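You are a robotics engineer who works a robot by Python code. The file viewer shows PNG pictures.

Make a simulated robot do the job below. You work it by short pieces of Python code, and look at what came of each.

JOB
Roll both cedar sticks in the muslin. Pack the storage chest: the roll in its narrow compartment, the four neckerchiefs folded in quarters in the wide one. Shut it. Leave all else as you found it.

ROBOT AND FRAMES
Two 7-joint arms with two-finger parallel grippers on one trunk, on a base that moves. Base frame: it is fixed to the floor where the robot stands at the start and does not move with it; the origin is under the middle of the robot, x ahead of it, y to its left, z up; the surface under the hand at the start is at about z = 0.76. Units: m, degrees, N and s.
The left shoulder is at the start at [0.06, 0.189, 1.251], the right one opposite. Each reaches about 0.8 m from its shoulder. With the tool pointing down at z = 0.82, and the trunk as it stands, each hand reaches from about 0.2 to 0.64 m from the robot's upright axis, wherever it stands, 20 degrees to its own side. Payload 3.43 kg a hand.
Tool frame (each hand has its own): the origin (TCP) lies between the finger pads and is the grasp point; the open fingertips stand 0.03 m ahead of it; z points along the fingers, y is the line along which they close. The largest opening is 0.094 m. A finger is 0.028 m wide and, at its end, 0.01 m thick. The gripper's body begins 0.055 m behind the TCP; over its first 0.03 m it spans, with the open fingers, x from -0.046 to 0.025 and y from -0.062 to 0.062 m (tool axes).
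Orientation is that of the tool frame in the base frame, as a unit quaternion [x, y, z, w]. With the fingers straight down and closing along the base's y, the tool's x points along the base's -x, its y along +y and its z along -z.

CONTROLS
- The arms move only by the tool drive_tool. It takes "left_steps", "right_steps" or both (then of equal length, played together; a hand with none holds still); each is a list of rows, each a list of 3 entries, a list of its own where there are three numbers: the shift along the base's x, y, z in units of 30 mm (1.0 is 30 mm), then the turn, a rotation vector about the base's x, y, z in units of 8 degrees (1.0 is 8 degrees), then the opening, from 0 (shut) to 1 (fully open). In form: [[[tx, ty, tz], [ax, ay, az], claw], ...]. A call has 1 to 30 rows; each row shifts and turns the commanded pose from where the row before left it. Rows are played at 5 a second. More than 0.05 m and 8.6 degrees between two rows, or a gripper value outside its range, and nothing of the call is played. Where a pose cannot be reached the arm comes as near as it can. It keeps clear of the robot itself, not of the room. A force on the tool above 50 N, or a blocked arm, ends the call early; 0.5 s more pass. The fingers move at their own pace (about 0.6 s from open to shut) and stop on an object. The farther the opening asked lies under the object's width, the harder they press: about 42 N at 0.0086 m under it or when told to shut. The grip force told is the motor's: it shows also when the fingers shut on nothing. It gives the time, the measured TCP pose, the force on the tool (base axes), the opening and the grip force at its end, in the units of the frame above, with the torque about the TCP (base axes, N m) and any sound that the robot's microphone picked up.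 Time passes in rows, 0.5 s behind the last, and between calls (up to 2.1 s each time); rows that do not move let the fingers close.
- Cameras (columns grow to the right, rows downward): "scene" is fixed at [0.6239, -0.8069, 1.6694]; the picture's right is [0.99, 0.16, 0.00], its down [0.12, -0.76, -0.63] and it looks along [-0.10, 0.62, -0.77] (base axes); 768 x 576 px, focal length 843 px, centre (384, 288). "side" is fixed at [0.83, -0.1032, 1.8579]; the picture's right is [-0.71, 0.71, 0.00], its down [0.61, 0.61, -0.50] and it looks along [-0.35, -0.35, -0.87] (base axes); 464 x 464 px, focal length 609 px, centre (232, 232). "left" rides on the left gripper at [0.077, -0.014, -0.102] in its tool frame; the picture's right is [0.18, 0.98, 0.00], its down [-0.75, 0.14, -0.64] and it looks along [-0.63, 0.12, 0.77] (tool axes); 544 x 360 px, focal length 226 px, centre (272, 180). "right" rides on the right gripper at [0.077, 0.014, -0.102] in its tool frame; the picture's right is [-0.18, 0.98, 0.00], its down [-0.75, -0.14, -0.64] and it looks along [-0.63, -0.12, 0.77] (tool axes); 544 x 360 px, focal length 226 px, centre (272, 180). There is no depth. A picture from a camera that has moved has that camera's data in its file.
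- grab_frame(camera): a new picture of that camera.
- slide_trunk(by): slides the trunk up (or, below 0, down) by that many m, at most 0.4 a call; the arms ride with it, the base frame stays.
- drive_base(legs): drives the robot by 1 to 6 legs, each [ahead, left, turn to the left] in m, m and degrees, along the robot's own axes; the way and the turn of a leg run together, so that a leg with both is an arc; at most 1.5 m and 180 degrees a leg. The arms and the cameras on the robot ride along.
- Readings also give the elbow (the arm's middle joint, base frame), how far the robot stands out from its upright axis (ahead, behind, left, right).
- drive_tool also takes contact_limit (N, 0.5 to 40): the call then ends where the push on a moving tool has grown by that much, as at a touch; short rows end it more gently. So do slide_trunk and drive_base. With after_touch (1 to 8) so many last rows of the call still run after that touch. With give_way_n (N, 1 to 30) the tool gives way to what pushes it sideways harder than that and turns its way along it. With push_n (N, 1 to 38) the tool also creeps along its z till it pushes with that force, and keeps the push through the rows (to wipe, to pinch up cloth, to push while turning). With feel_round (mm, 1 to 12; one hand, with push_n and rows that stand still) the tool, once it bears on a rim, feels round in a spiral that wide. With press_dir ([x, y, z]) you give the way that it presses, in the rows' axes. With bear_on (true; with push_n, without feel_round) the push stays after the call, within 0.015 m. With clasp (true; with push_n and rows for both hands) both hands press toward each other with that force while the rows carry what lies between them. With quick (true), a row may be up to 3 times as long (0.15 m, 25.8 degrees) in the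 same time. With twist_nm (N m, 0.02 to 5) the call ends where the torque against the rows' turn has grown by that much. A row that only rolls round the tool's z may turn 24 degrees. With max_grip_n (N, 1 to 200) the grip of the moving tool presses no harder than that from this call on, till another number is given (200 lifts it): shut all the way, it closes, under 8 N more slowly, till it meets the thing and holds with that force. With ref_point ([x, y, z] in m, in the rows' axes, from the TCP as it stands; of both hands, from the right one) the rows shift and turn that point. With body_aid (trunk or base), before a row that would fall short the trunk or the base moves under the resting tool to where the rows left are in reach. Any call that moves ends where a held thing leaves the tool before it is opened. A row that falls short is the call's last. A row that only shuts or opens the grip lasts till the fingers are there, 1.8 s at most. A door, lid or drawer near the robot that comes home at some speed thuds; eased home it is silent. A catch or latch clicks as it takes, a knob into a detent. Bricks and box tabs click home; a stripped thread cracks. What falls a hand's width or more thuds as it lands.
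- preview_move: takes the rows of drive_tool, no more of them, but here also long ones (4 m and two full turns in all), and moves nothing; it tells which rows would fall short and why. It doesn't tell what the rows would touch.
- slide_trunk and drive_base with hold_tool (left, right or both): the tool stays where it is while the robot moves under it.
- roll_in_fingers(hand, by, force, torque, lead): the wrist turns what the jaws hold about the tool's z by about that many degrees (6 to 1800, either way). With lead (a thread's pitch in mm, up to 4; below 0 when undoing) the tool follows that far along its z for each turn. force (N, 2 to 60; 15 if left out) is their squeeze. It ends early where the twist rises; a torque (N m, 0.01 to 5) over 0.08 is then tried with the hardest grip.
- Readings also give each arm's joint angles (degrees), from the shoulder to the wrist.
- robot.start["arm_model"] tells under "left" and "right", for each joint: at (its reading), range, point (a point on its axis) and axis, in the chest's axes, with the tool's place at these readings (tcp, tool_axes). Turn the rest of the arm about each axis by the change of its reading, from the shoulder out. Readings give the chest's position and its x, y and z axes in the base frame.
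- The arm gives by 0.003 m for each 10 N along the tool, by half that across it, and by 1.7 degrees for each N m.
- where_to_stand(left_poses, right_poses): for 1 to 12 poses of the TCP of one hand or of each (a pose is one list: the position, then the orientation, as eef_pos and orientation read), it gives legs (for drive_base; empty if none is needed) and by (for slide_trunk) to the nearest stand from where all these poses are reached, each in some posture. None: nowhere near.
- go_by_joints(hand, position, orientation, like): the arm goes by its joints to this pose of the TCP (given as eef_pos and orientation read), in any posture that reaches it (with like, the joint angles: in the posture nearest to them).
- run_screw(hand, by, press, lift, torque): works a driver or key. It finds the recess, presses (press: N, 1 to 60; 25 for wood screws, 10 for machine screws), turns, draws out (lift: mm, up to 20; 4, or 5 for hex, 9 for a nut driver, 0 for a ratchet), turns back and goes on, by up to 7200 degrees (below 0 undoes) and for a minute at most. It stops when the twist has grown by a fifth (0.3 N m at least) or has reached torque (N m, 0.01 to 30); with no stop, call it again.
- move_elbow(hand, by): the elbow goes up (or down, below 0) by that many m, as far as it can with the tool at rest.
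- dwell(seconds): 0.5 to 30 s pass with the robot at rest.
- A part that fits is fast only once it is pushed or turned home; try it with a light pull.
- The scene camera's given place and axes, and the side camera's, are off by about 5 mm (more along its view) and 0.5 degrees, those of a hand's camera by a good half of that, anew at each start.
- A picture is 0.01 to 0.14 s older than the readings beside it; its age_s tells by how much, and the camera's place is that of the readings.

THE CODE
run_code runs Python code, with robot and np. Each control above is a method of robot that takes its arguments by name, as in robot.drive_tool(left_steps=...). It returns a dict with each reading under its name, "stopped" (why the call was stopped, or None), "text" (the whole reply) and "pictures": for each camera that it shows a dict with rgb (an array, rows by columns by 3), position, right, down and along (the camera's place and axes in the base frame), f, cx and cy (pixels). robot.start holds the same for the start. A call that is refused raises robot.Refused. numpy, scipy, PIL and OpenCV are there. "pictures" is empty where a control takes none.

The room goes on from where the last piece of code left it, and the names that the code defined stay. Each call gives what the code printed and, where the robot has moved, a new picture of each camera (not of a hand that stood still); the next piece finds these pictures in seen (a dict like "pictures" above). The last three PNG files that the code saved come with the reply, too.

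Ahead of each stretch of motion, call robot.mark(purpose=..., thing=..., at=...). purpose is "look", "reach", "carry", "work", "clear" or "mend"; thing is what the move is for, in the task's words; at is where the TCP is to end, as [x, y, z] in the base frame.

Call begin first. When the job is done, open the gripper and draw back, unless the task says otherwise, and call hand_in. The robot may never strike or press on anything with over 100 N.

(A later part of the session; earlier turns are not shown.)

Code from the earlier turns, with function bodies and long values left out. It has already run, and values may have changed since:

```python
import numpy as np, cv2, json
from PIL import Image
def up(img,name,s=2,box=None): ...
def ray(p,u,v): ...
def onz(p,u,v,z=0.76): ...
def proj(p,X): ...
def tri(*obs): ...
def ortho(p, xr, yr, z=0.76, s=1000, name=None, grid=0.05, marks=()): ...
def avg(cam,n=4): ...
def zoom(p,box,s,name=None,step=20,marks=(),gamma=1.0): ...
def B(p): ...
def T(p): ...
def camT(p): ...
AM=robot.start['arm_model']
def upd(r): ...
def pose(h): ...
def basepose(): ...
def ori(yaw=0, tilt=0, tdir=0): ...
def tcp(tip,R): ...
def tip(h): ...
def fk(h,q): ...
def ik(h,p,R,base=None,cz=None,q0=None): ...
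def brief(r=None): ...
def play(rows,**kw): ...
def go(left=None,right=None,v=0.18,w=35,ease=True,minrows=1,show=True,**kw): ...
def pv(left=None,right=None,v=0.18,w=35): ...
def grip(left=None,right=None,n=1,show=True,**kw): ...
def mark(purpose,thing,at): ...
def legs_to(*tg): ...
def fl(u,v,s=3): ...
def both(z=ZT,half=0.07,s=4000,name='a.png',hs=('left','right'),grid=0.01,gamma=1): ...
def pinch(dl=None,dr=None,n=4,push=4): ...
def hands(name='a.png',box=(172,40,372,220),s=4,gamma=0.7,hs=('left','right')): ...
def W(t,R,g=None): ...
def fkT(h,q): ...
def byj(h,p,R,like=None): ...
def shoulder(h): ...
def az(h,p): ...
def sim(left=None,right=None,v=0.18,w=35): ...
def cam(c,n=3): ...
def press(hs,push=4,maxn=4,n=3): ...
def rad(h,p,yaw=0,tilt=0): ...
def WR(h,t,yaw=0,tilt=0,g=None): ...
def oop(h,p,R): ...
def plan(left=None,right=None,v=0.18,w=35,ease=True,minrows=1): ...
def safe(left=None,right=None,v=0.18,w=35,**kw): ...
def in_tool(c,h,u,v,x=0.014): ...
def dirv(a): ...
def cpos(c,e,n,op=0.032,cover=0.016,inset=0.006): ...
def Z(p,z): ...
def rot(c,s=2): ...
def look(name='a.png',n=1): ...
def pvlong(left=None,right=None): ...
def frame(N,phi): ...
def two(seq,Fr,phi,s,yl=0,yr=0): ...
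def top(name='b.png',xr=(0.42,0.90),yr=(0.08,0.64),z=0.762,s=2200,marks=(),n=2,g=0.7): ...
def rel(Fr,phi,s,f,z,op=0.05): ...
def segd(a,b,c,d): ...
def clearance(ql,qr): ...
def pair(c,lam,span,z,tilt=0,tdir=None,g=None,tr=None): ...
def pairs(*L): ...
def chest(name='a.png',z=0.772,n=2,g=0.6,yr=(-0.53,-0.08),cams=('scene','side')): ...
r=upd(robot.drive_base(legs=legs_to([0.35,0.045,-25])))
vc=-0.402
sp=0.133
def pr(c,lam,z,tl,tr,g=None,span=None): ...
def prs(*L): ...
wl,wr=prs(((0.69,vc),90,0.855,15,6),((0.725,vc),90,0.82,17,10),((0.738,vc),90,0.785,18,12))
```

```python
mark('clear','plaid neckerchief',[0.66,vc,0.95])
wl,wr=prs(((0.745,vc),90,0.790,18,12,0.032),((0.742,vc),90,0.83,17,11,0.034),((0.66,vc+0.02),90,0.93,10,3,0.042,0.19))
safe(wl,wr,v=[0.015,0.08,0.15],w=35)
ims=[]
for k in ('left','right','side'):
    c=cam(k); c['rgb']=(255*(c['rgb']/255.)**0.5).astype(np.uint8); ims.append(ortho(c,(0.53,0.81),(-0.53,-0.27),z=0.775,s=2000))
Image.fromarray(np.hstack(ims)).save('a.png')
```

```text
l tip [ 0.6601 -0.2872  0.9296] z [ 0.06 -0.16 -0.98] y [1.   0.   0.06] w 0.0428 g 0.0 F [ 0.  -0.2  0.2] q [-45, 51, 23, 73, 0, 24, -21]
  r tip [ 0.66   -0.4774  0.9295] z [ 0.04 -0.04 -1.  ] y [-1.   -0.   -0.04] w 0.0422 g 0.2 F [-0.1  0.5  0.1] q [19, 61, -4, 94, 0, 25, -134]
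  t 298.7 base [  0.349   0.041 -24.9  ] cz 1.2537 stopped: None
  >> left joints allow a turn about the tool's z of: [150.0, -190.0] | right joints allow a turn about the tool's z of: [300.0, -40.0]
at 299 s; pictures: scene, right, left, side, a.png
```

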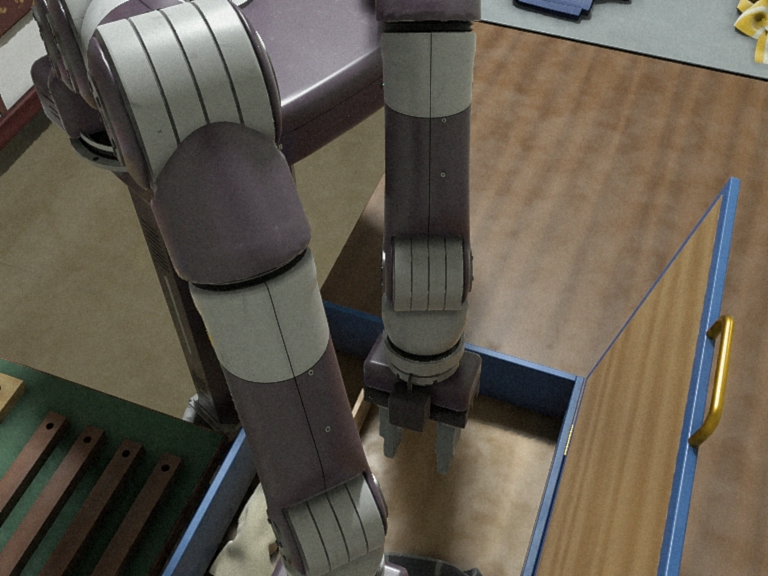

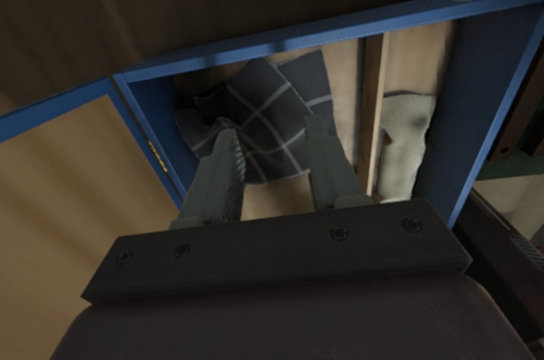

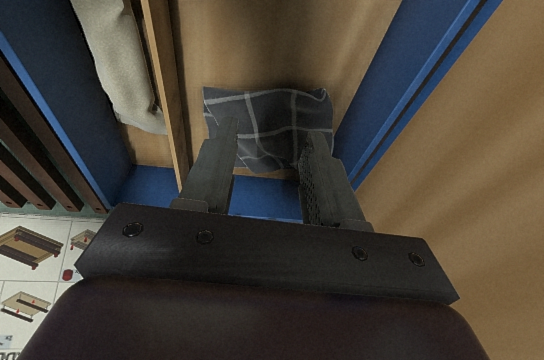

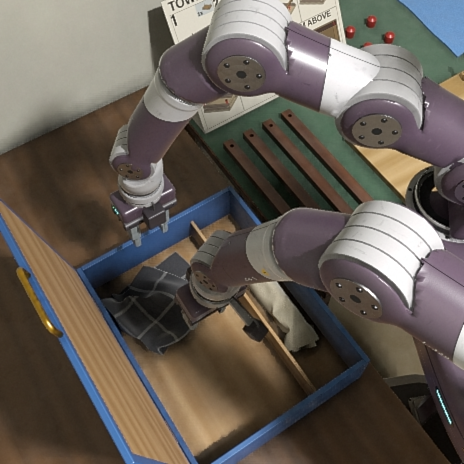

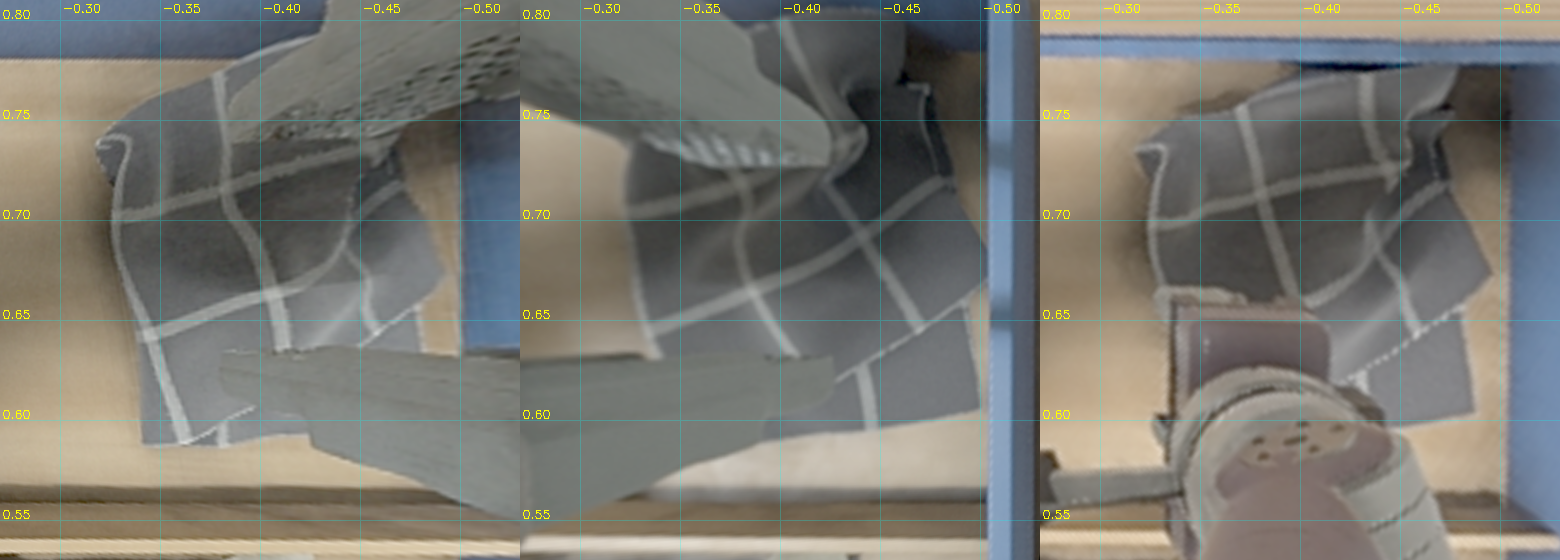

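```python
mark('mend','plaid neckerchief',[0.699,-0.472,0.81])
safe(None,[WR('right',[0.695,-0.472,0.84],110,3,0.042),WR('right',[0.699,-0.472,0.783],112,0,0.042)],v=[0.15,0.07])
both(z=0.773,half=0.07,s=6000,gamma=0.45,hs=('right',))
```

```text
l tip [ 0.6602 -0.2867  0.9307] z [ 0.06 -0.16 -0.98] y [1.   0.   0.06] w 0.0428 g 0.0 F [ 0.3 -0.  -0.1] q [-45, 50, 23, 73, 0, 24, -21]
  r tip [ 0.6985 -0.472   0.7832] z [ 0. -0. -1.] y [-0.93 -0.37  0.  ] w 0.0422 g 0.0 F [0.1 0.4 0.2] q [16, 90, -5, 64, 0, 31, -152]
  t 300.9 base [  0.349   0.041 -24.9  ] cz 1.2537 stopped: None
  >> right joints allow a turn about the tool's z of: [320.0, -20.0]
at 301 s; pictures: scene, right, side, a.png
```

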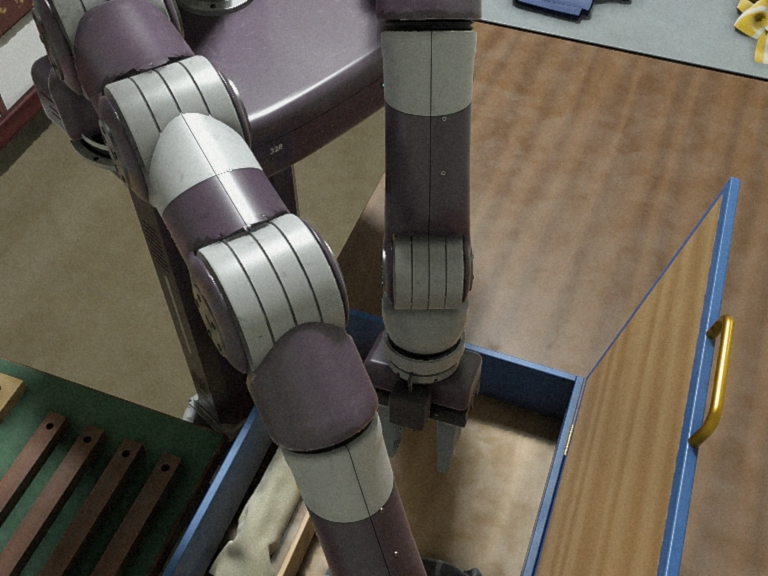

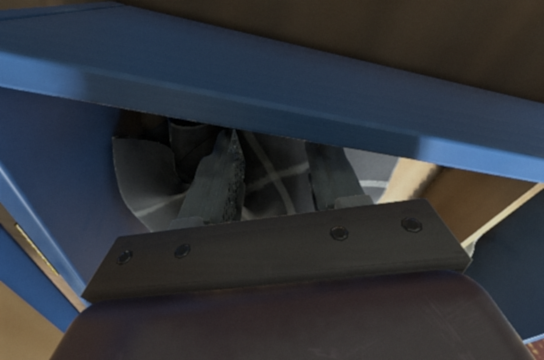

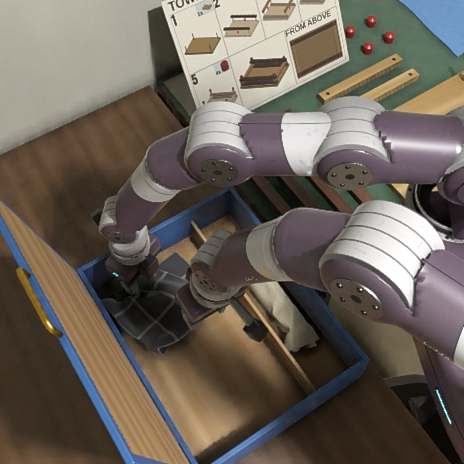

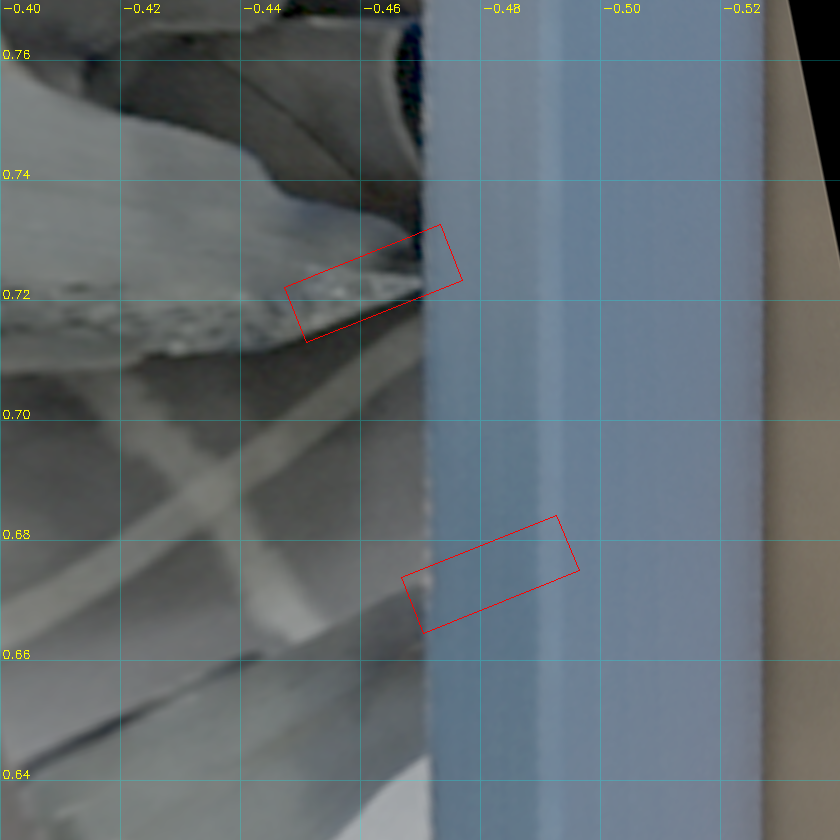

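```python
press(['right'],push=7)
r=pinch(None,np.zeros(3),push=7)
print(r['right_torque'] if 'right_torque' in r else r.keys())
if r['right_width']>0.001:
    go(None,[WR('right',[0.695,-0.471,0.795],108,0),WR('right',[0.655,-0.470,0.792],96,0)],v=0.06)
ims=[]
for k in ('left','right','side'):
    c=cam(k); c['rgb']=(255*(c['rgb']/255.)**0.5).astype(np.uint8); ims.append(ortho(c,(0.53,0.81),(-0.53,-0.27),z=0.775,s=2000))
Image.fromarray(np.hstack(ims)).save('a.png')
```

```text
press [np.float64(0.9)] [np.float64(0.7756)]
  press [np.float64(7.3)] [np.float64(0.7743)]
  l tip [ 0.66   -0.2865  0.9309] z [ 0.06 -0.16 -0.98] y [1.   0.   0.06] w 0.0428 g 0.1 F [0.1 0.  0. ] q [-45, 50, 23, 73, 0, 24, -21]
  r tip [ 0.6996 -0.4731  0.7743] z [ 0. -0. -1.] y [-0.93 -0.37 -0.  ] w 0.0021 g 4.6 F [0.7 0.4 7.2] q [16, 92, -5, 61, 0, 32, -152]
  t 309.6 base [  0.349   0.041 -24.9  ] cz 1.2538 stopped: None
  >> right joints allow a turn about the tool's z of: [320.0, -20.0]
dict_keys(['stopped', 'text', 'time', 'left_eef_pos', 'left_orientation', 'left_force', 'left_mean force', 'left_moment', 'left_width', 'left_grip_force', 'left_joint angles', 'left_elbow', 'right_eef_pos', 'right_orientation', 'right_force', 'right_mean force', 'right_moment', 'right_width', 'right_grip_force', 'right_joint angles', 'right_elbow', "right joints allow a turn about the tool's z of", 'trunk travel left (down, up)', 'robot x, y, heading', 'stands out', 'chest position', 'chest axes', 'pictures'])
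  l tip [ 0.6602 -0.2868  0.9307] z [ 0.06 -0.16 -0.98] y [1.   0.   0.06] w 0.0428 g 0.1 F [ 0.1 -0.1 -0.1] q [-45, 50, 23, 73, 0, 24, -21]
  r tip [ 0.6541 -0.4691  0.7902] z [-0.    0.01 -1.  ] y [-0.99 -0.11  0.  ] w 0.0019 g 2.6 F [0.3 0.1 0.1] q [19, 82, 0, 75, 0, 23, -140]
  t 311.4 base [  0.349   0.041 -24.9  ] cz 1.2537 stopped: None
  >> right joints allow a turn about the tool's z of: [310.0, -30.0]
at 311 s; pictures: scene, right, side, a.png
```

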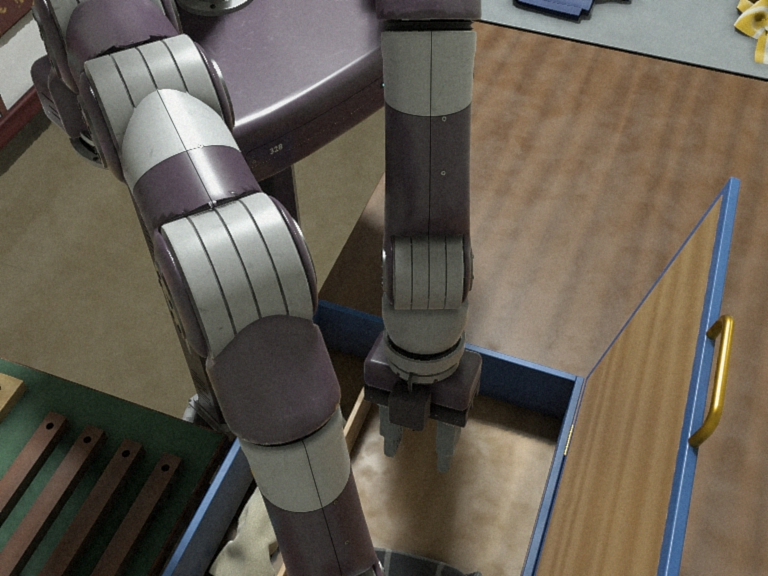

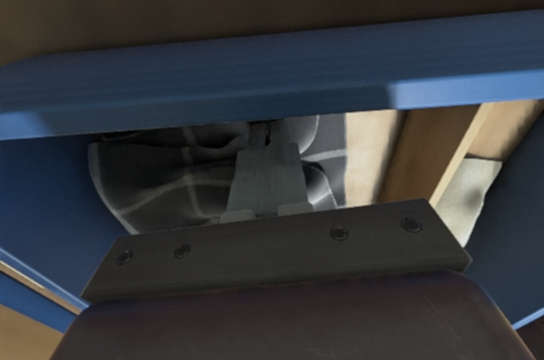

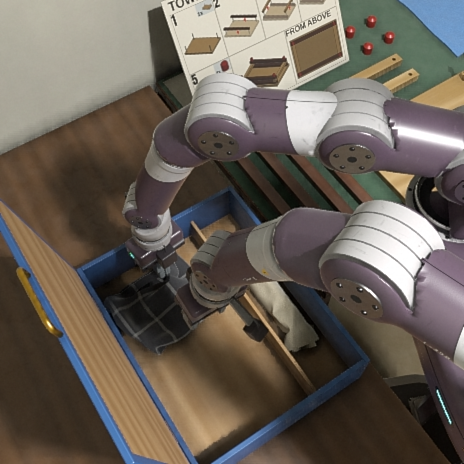

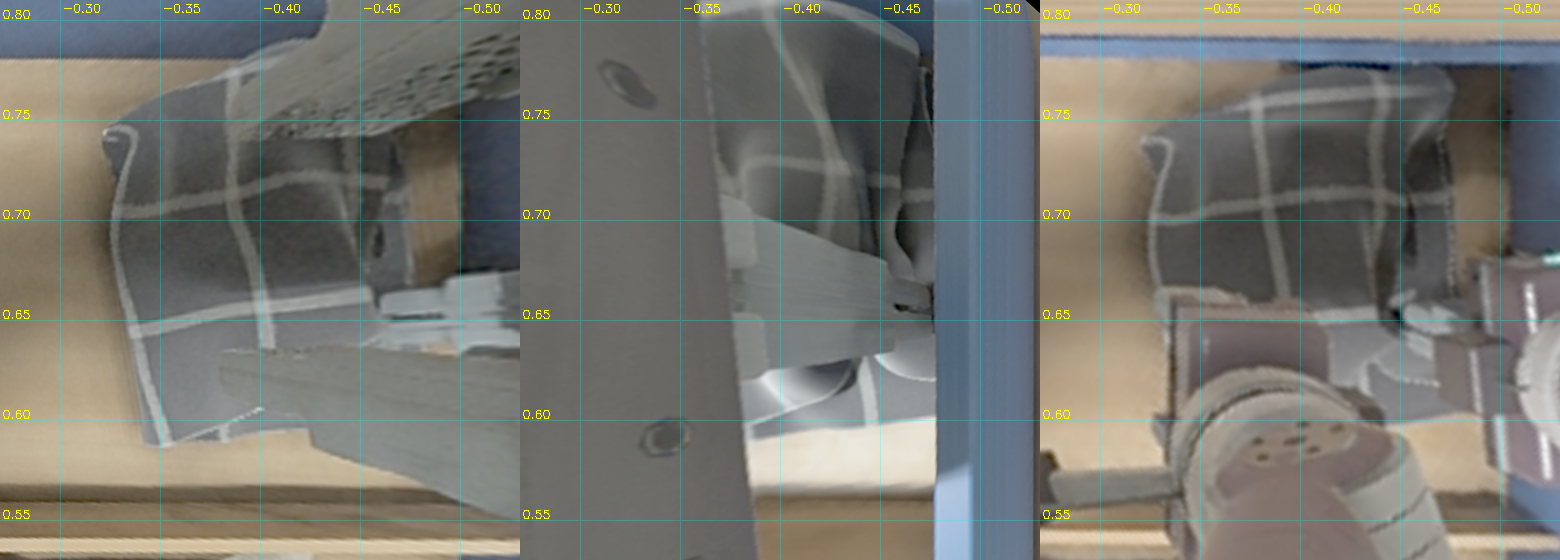

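```python
mark('clear','plaid neckerchief',[0.60,-0.36,1.0])
go(None,[WR('right',[0.650,-0.472,0.7775],94,0,0.0),WR('right',[0.630,-0.473,0.7775],94,0,0.042)],v=[0.05,0.03],show=False)
wl=[WR('left',[0.665,-0.27,0.95],-88,8,0.042),WR('left',[0.72,0.03,1.05],-45,3,0.042)]
wr=[WR('right',[0.628,-0.470,0.86],90,0,0.042),WR('right',[0.56,-0.27,1.05],10,3,0.042)]
safe(wl,wr,v=[0.12,0.22],w=50)
ims=[]
for k in ('side',):
    c=cam(k); c['rgb']=(255*(c['rgb']/255.)**0.5).astype(np.uint8); ims.append(ortho(c,(0.53,0.81),(-0.53,-0.27),z=0.775,s=3000))
Image.fromarray(np.hstack(ims)).save('a.png')
```

```text
l tip [0.7205 0.0304 1.05  ] z [ 0.05 -0.03 -1.  ] y [0.71 0.71 0.01] w 0.0428 g 0.0 F [-0.2 -0.4  0. ] q [-9, 4, 32, 121, 0, 20, -12]
  r tip [ 0.5594 -0.2698  1.0502] z [ 0.04 -0.02 -1.  ] y [-0.17  0.98 -0.03] w 0.0424 g 0.0 F [0.2 0.4 0. ] q [2, 16, 9, 139, 0, 13, -36]
  t 316.5 base [  0.349   0.041 -24.9  ] cz 1.2537 stopped: None
  >> left joints allow a turn about the tool's z of: [160.0, -180.0] | right joints allow a turn about the tool's z of: [210.0, -130.0]
at 317 s; pictures: scene, right, left, side, a.png
```

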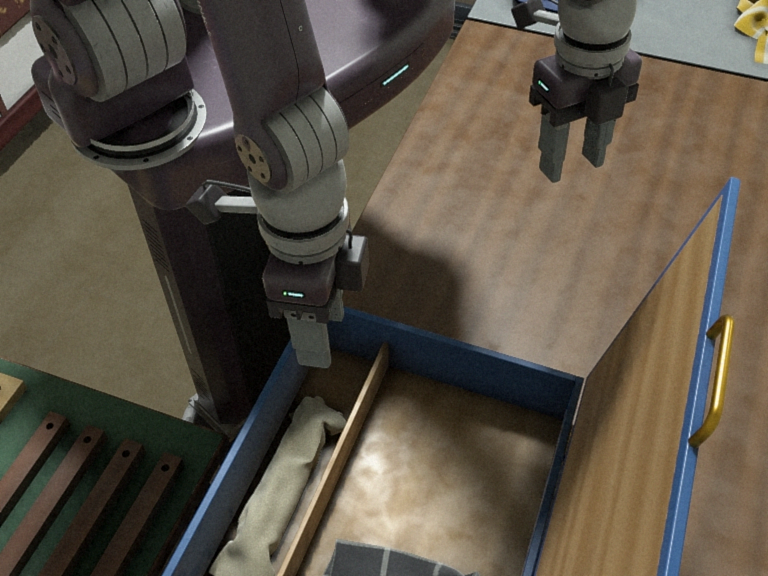

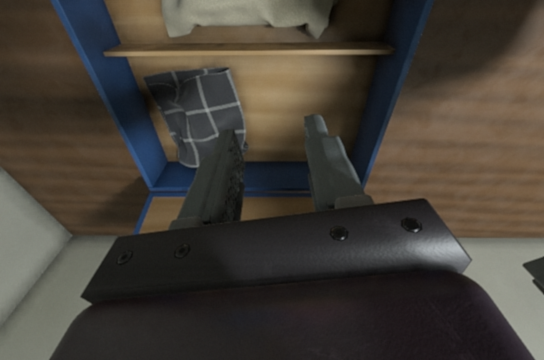

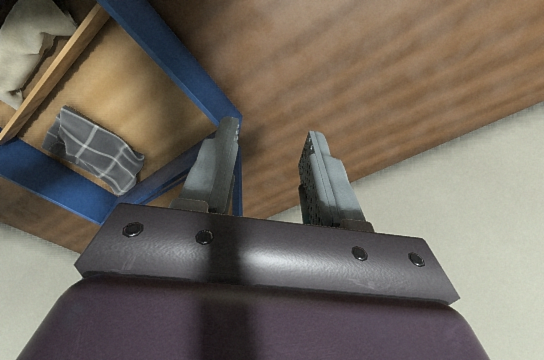

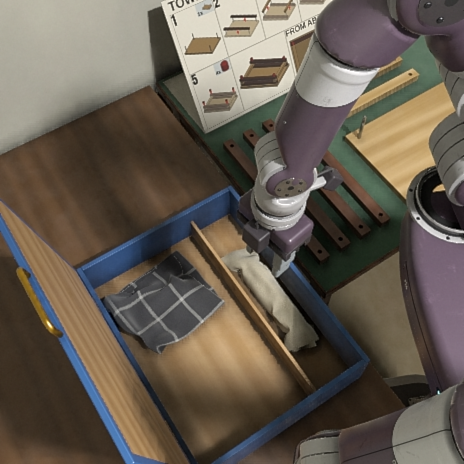

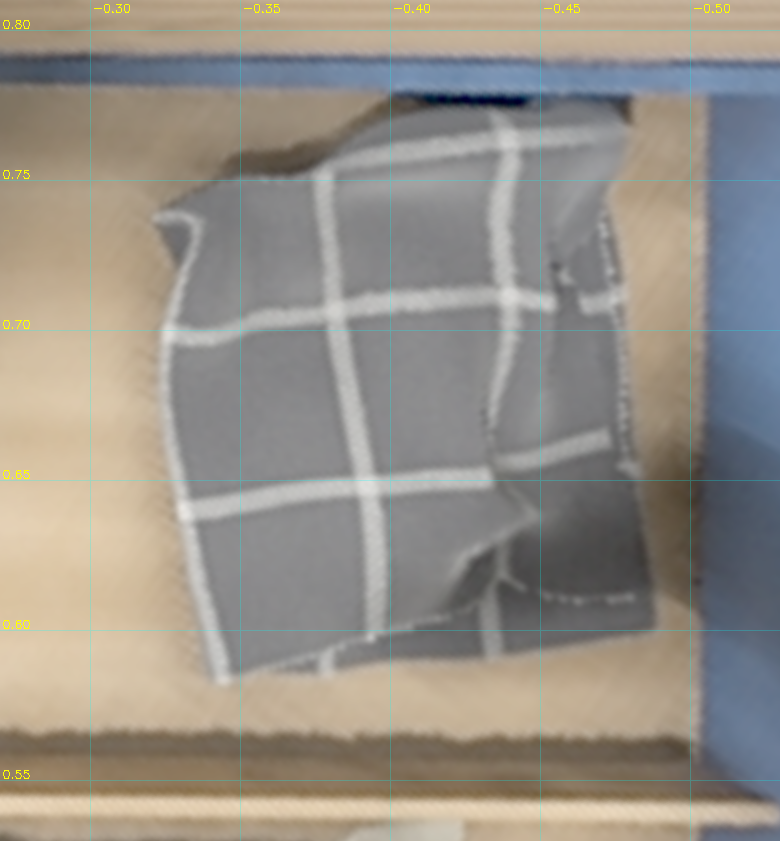

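```python
mark('reach','yellow neckerchief',[0.70,0.80,1.08])
L=legs_to([0.18,0.28,0],[0.18,0.99,0],[0.33,0.99,0]); print(L)
r=upd(robot.drive_base(legs=L)); brief(r); print(r['stands out'])
ims=[]
for h in ('left','right'):
    c=cam(h); c['rgb']=(255*(c['rgb']/255.)**0.7).astype(np.uint8)
    ims.append(ortho(c,(0.40,1.15),(0.60,1.65),z=0.765,s=1100,grid=0.1))
Image.fromarray(np.vstack(ims)).save('a.png')
look('b.png',2)
```

```text
[[-0.2180792795944412, 0.19886390377698948, 24.9], [0.0, 0.71, 0.0], [0.15000000000000002, 0.0, 0.0]]
  l tip [0.6676 1.1366 1.0494] z [ 0.05 -0.01 -1.  ] y [0.34 0.94 0.01] w 0.0428 g 0.0 F [0.1 0.  0.1] q [-9, 4, 32, 120, 0, 20, -11]
  r tip [0.65   0.7966 1.0491] z [ 0.05 -0.   -1.  ] y [-0.57  0.82 -0.03] w 0.0424 g 0.0 F [0.2 0.4 0. ] q [2, 16, 9, 139, 0, 13, -36]
  t 323.4 base [0.322 0.99  0.3  ] cz 1.2536 stopped: None
[0.39, 0.25, 0.26, 0.26]
at 323 s; pictures: scene, right, left, side, a.png, b.png
```

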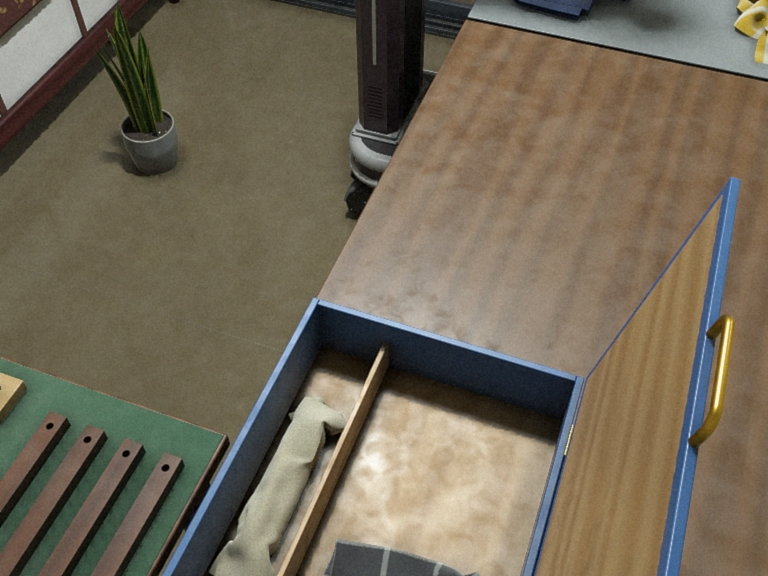

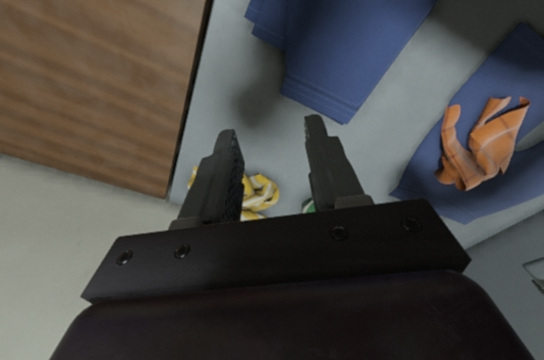

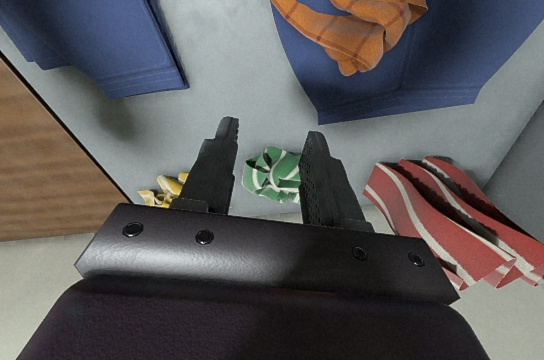

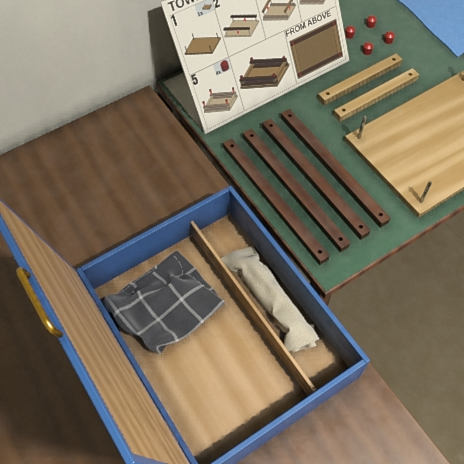

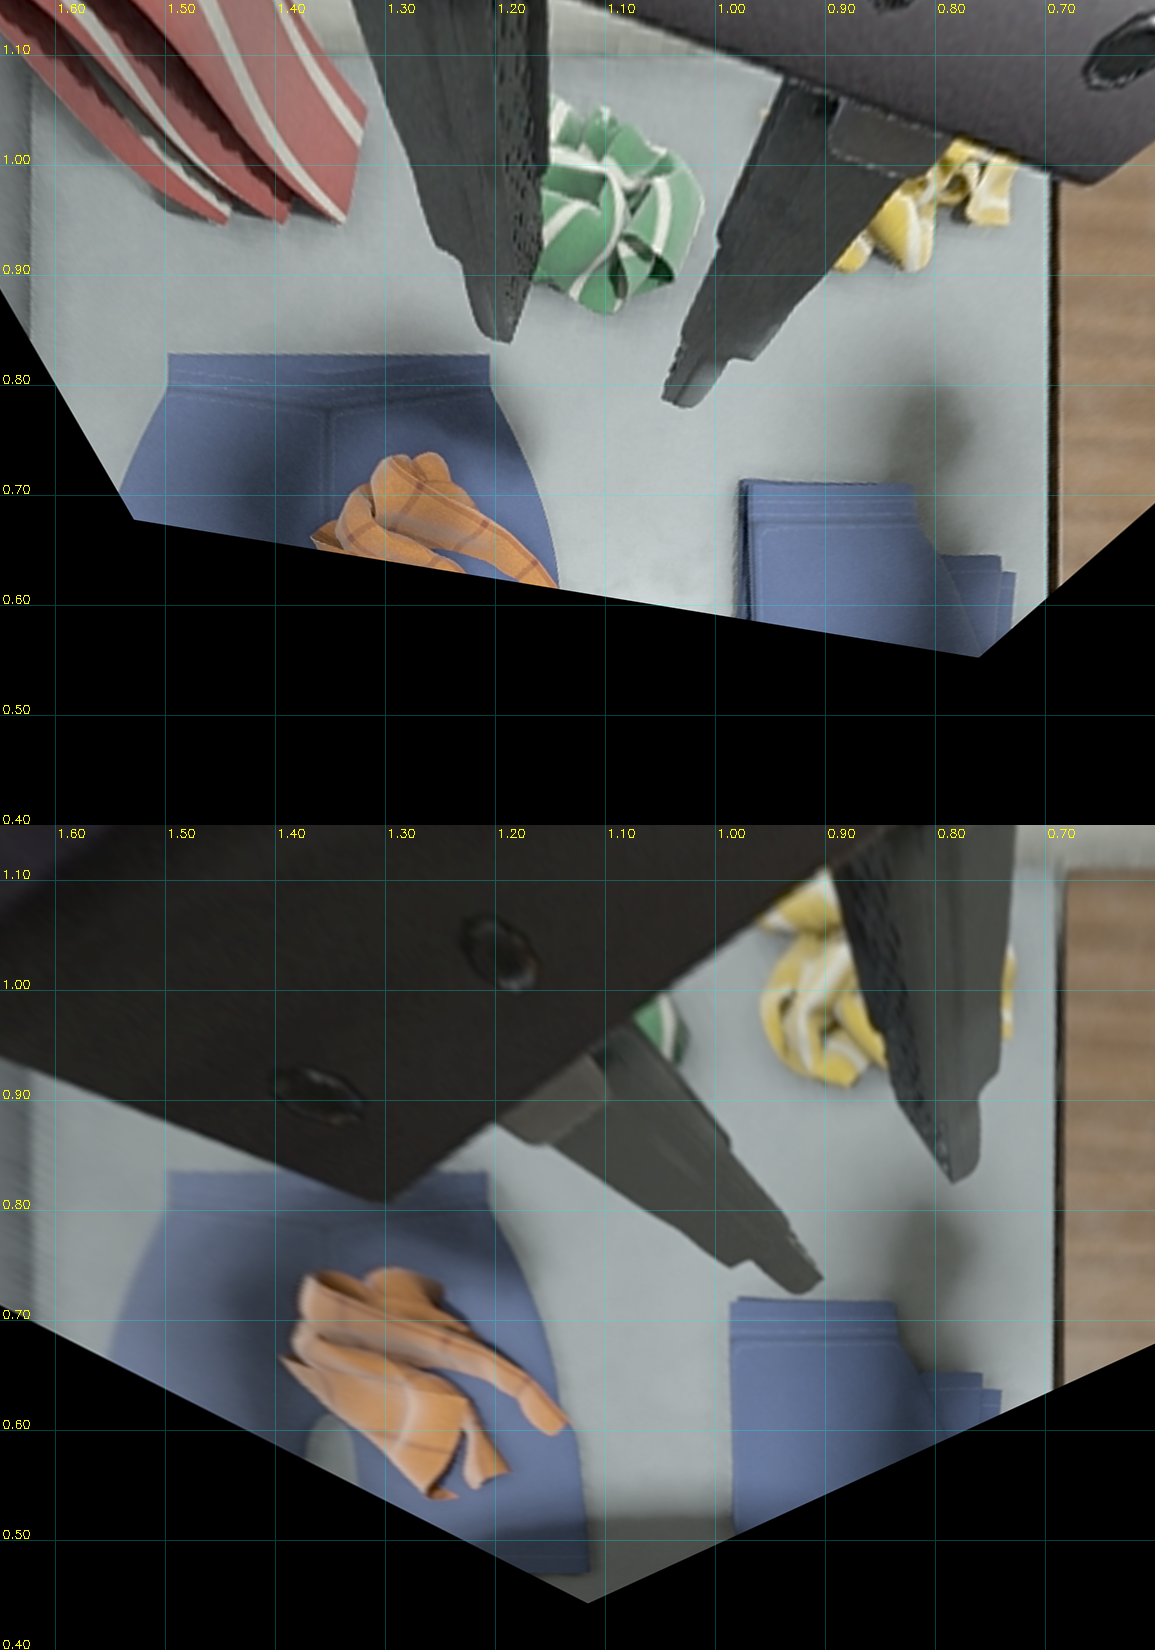

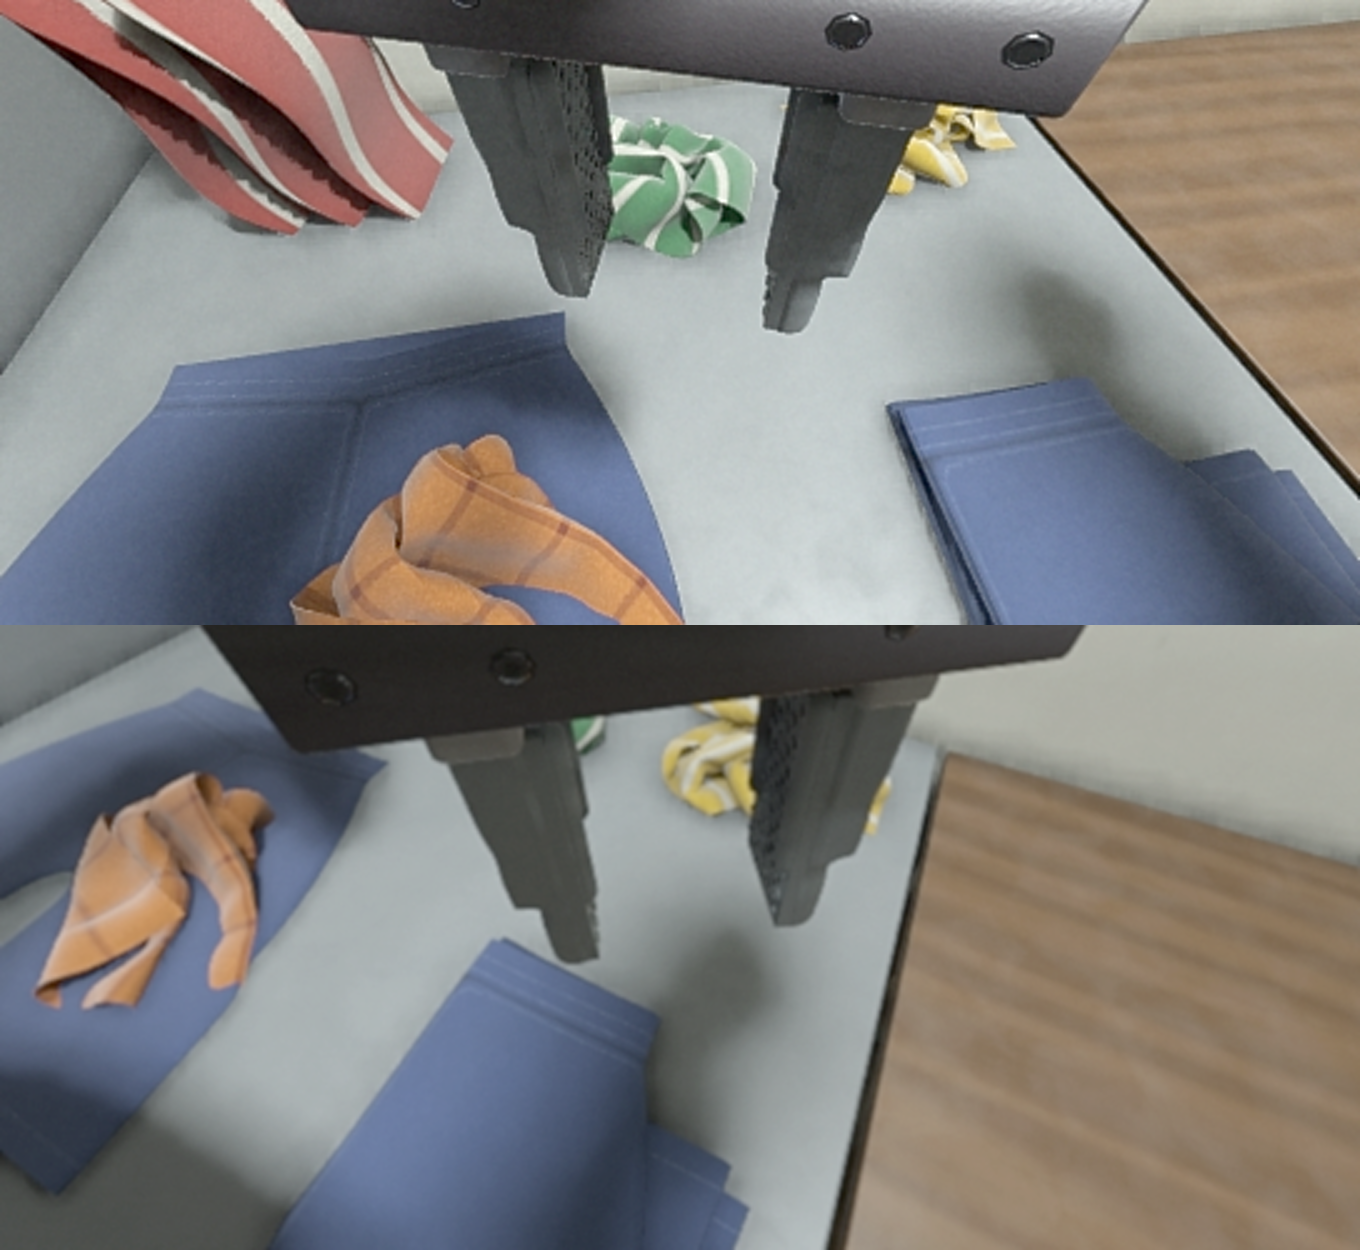

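```python
P=robot.start['pictures']
Image.fromarray(cv2.resize(P['scene']['rgb'],None,fx=1.7,fy=1.7,interpolation=cv2.INTER_CUBIC)).save('a.png')
Image.fromarray(cv2.resize(P['side']['rgb'],None,fx=2,fy=2,interpolation=cv2.INTER_CUBIC)).save('b.png')
Image.fromarray(np.vstack([cv2.resize(np.ascontiguousarray(P[h]['rgb'][::-1,::-1]),None,fx=2,fy=2,interpolation=cv2.INTER_CUBIC) for h in ('left','right')])).save('c.png')
print(robot.start['text'][:1500])
```

```text
time: 0.0
left_eef_pos: [0.4127, -0.0311, 1.1646]
left_orientation: [-0.001, 1.0, 0.0, -0.001]
left_force: [0.0, 0.0, 0.0]
left_moment: [0.0, 0.0, 0.0]
left_width: 0.0941
left_grip_force: 0.1
left_joint angles: [-31.9, 27.6, 1.9, 99.3, 0.1, 51.3, 31.9]
left_elbow: [0.2149, 0.0933, 1.513]
right_eef_pos: [0.2876, -0.3019, 1.2379]
right_orientation: [-0.002, 1.0, -0.003, 0.003]
right_force: [0.0, 0.0, 0.0]
right_moment: [0.0, 0.0, 0.0]
right_width: 0.0941
right_grip_force: 0.1
right_joint angles: [26.3, -8.6, 7.5, 125.3, -0.1, 55.3, -26.4]
right_elbow: [0.0671, -0.1921, 1.567]
trunk travel left (down, up): [-0.823, 0.167]
robot x, y, heading: [-0.0012, 0.0016, 0.0]
stands out: [0.47, 0.23, 0.28, 0.36]
chest position: [0.0012, -0.0011, 1.2508]
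chest axes: [[1.0, 0.0, -0.0009], [0.0, 1.0, 0.0008], [0.0009, -0.0008, 1.0]]
at 323 s; pictures: a.png, b.png, c.png
```

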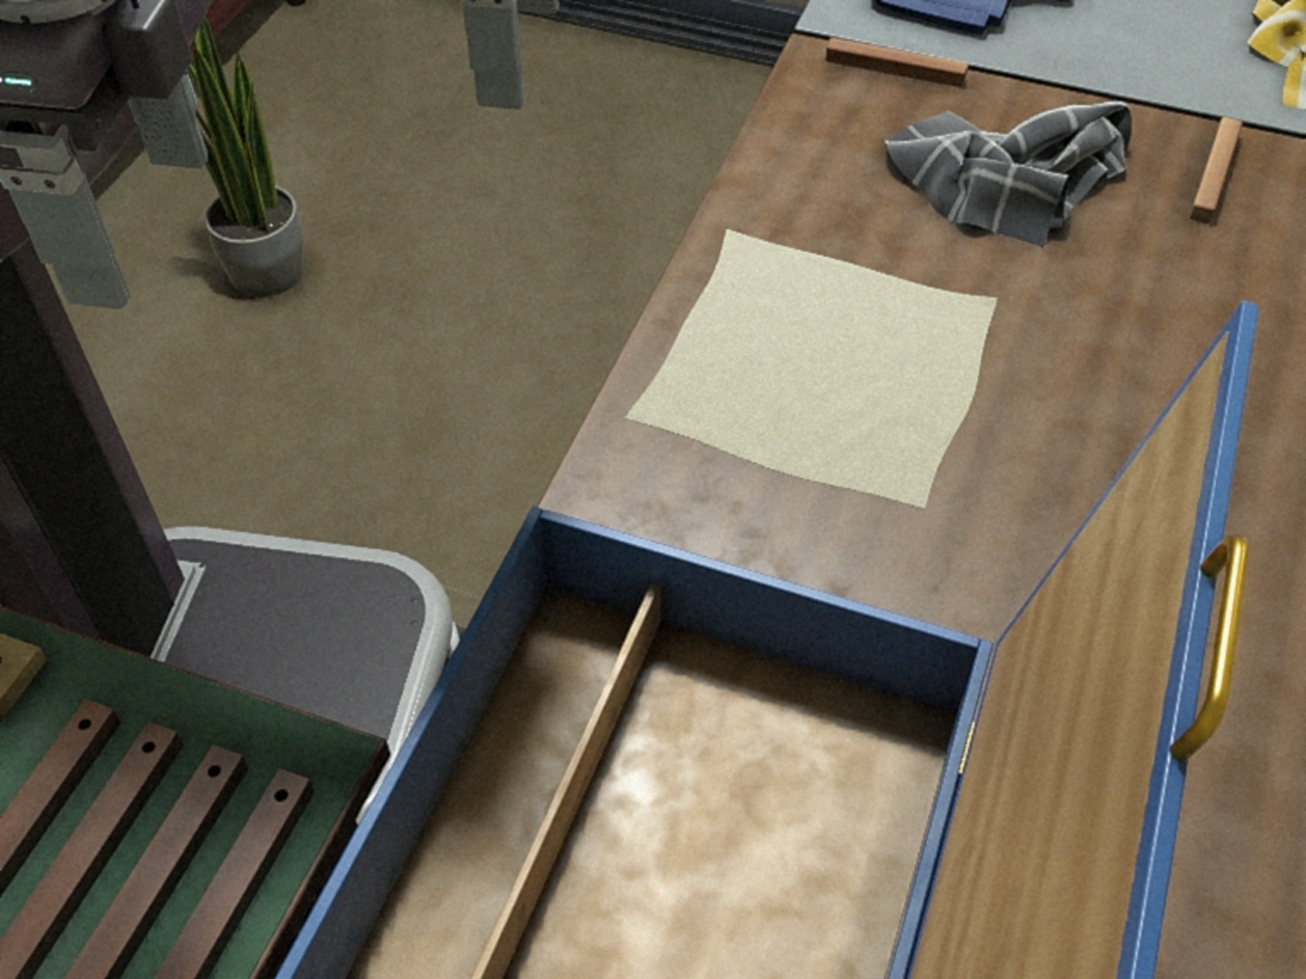

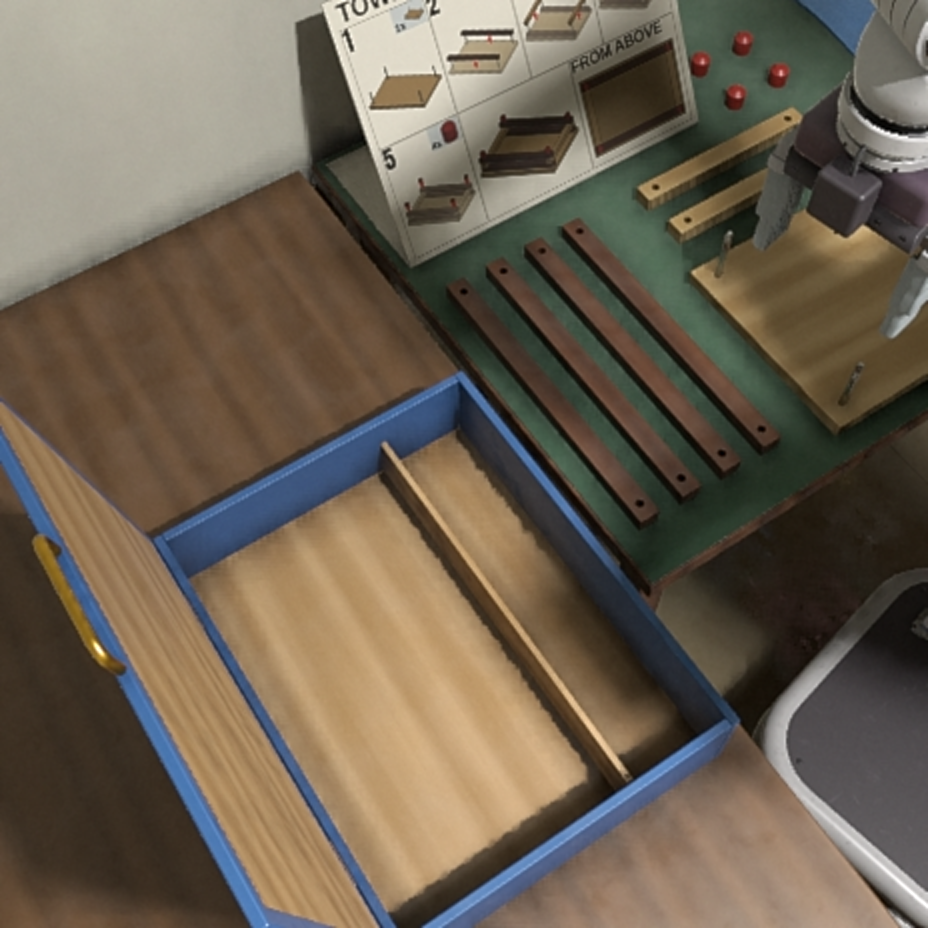

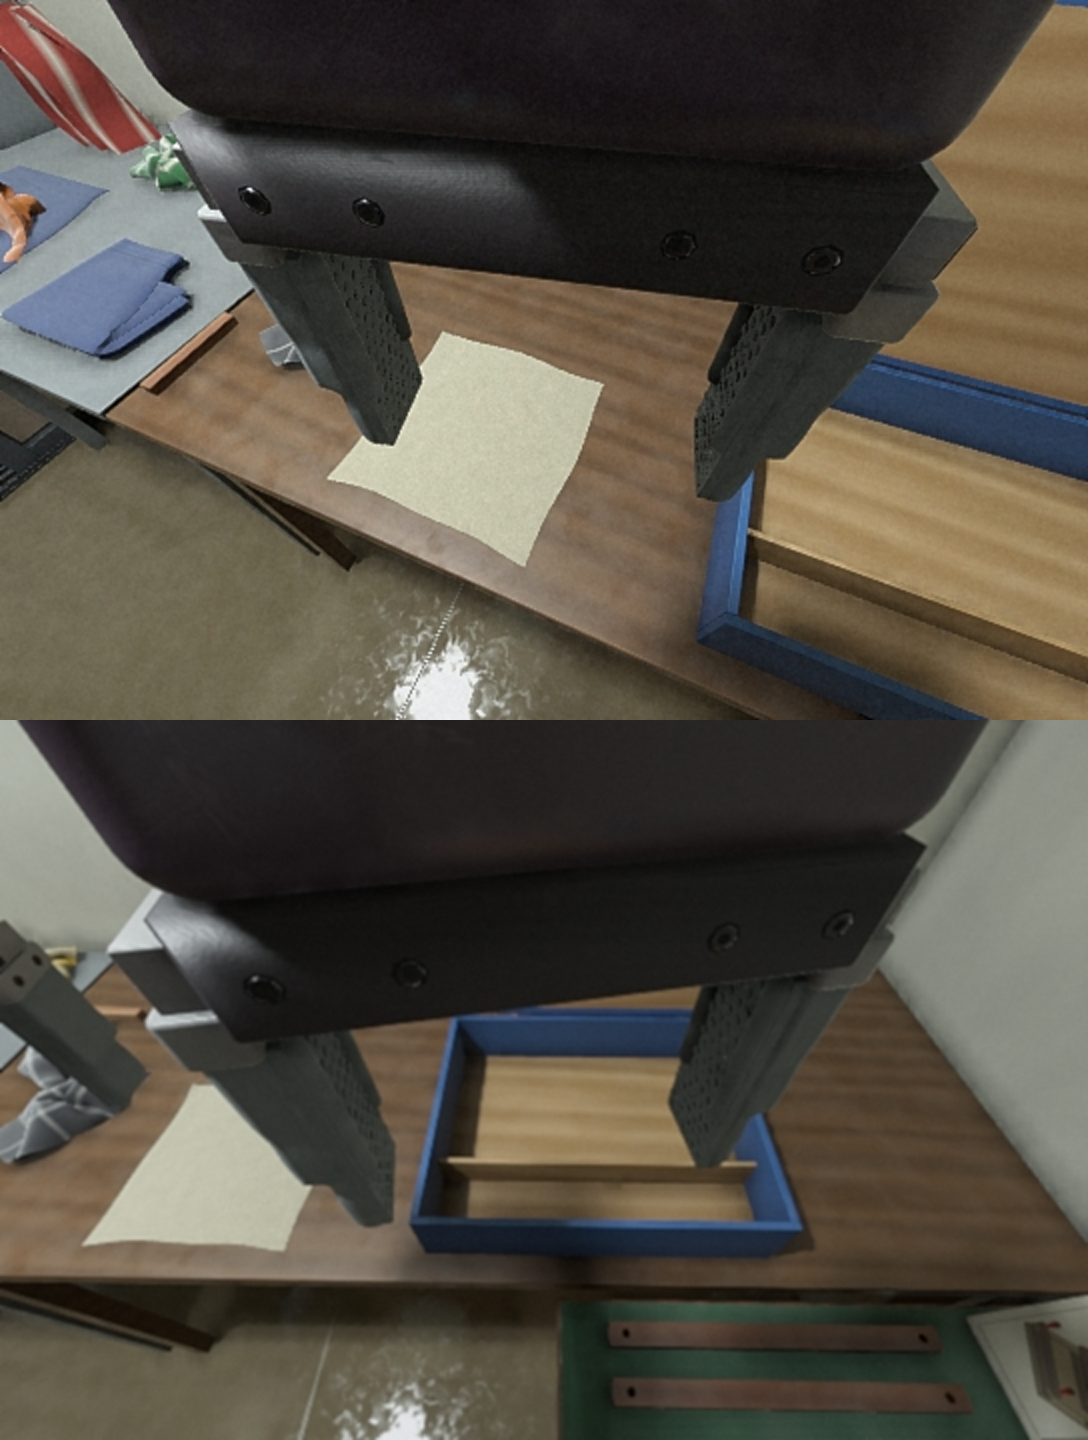

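```python
print(AM['right']['range'][0],AM['left']['range'][0])
sr=shoulder('right'); sl=shoulder('left'); print(sr,sl)
def arc(h,a,d,z,t,yaw=None,g=0.09):
    p=Z(shoulder(h)+dirv(a)*d,z); return WR(h,p,a if yaw is None else yaw,t,g)
wr=[arc('right',-40,0.40,1.12,20,-25),arc('right',-85,0.47,1.18,38),arc('right',-112,0.50,1.22,46)]
wl=[arc('left',5,0.35,1.09,15),arc('left',15,0.40,1.14,32),arc('left',22,0.42,1.17,45)]
pv(wl,wr,v=0.3,w=45); sim(wl,wr)
```

```text
[-129.0, 129.0] [-129.0, 129.0]
[0.3817 0.8013] [0.3797 1.1793]
Traceback (most recent call last):
  File "code94", line 5, in <module>
    wr=[arc('right',-40,0.40,1.12,20,-25),arc('right',-85,0.47,1.18,38),arc('right',-112,0.50,1.22,46)]
        ~~~^^^^^^^^^^^^^^^^^^^^^^^^^^^^^^
  File "code94", line 4, in arc
    p=Z(shoulder(h)+dirv(a)*d,z); return WR(h,p,a if yaw is None else yaw,t,g)
        ~~~~~~~~~~~^~~~~~~~~~
ValueError: operands could not be broadcast together with shapes (2,) (3,)
at 323 s; pictures: none, as the robot has not moved
```

```python
def arc(h,a,d,z,t,yaw=None,g=0.09):
    p=Z(shoulder(h)[:2]+dirv(a)[:2]*d,z); return WR(h,p,a if yaw is None else yaw,t,g)
wr=[arc('right',-40,0.40,1.12,20,-25),arc('right',-85,0.47,1.18,38),arc('right',-112,0.50,1.22,46)]
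wl=[arc('left',5,0.35,1.09,15),arc('left',15,0.40,1.14,32),arc('left',22,0.42,1.17,45)]
sim(wl,wr)
mark('look','neckerchiefs',wr[-1][0])
safe(wl,wr,v=0.3,w=45)
look('b.png',3)
```

```text
left [(0, 20, -10), (0, 19, -7), (0, 18, -5), (0, 17, -2), (0, 16, 0), (0, 13, 0), (-1, 11, 0), (-1, 8, 1), (-2, 5, 2), (-5, 2, 5), (3, -3, -3), (1, -8, -1), (1, -11, -1)]
right [(0, 14, -36), (0, 14, -33), (0, 15, -28), (0, 15, -22), (0, 15, -14), (0, 13, -10), (0, 10, -8), (0, 7, -6), (-1, 4, -2), (-2, 2, 2), (-7, 1, 7), (-10, 1, 10), (-11, 1, 11)]
  l tip [0.7676 1.3373 1.1702] z [ 0.66  0.27 -0.7 ] y [-0.37  0.93  0.  ] w 0.0901 g 0.2 F [-0.1 -0.  -0.8] q [22, -6, 28, 126, -1, -13, 1]
  r tip [0.1926 0.3369 1.2201] z [-0.27 -0.67 -0.69] y [ 0.93 -0.37 -0.  ] w 0.0895 g 0.0 F [0.3 0.3 0.1] q [113, 3, 23, 106, 18, 2, -19]
  t 329.8 base [0.322 0.99  0.3  ] cz 1.2527 stopped: None
  >> left joints allow a turn about the tool's z of: [180.0, -170.0] | right joints allow a turn about the tool's z of: [330.0, -170.0]
at 330 s; pictures: scene, right, left, side, b.png
```

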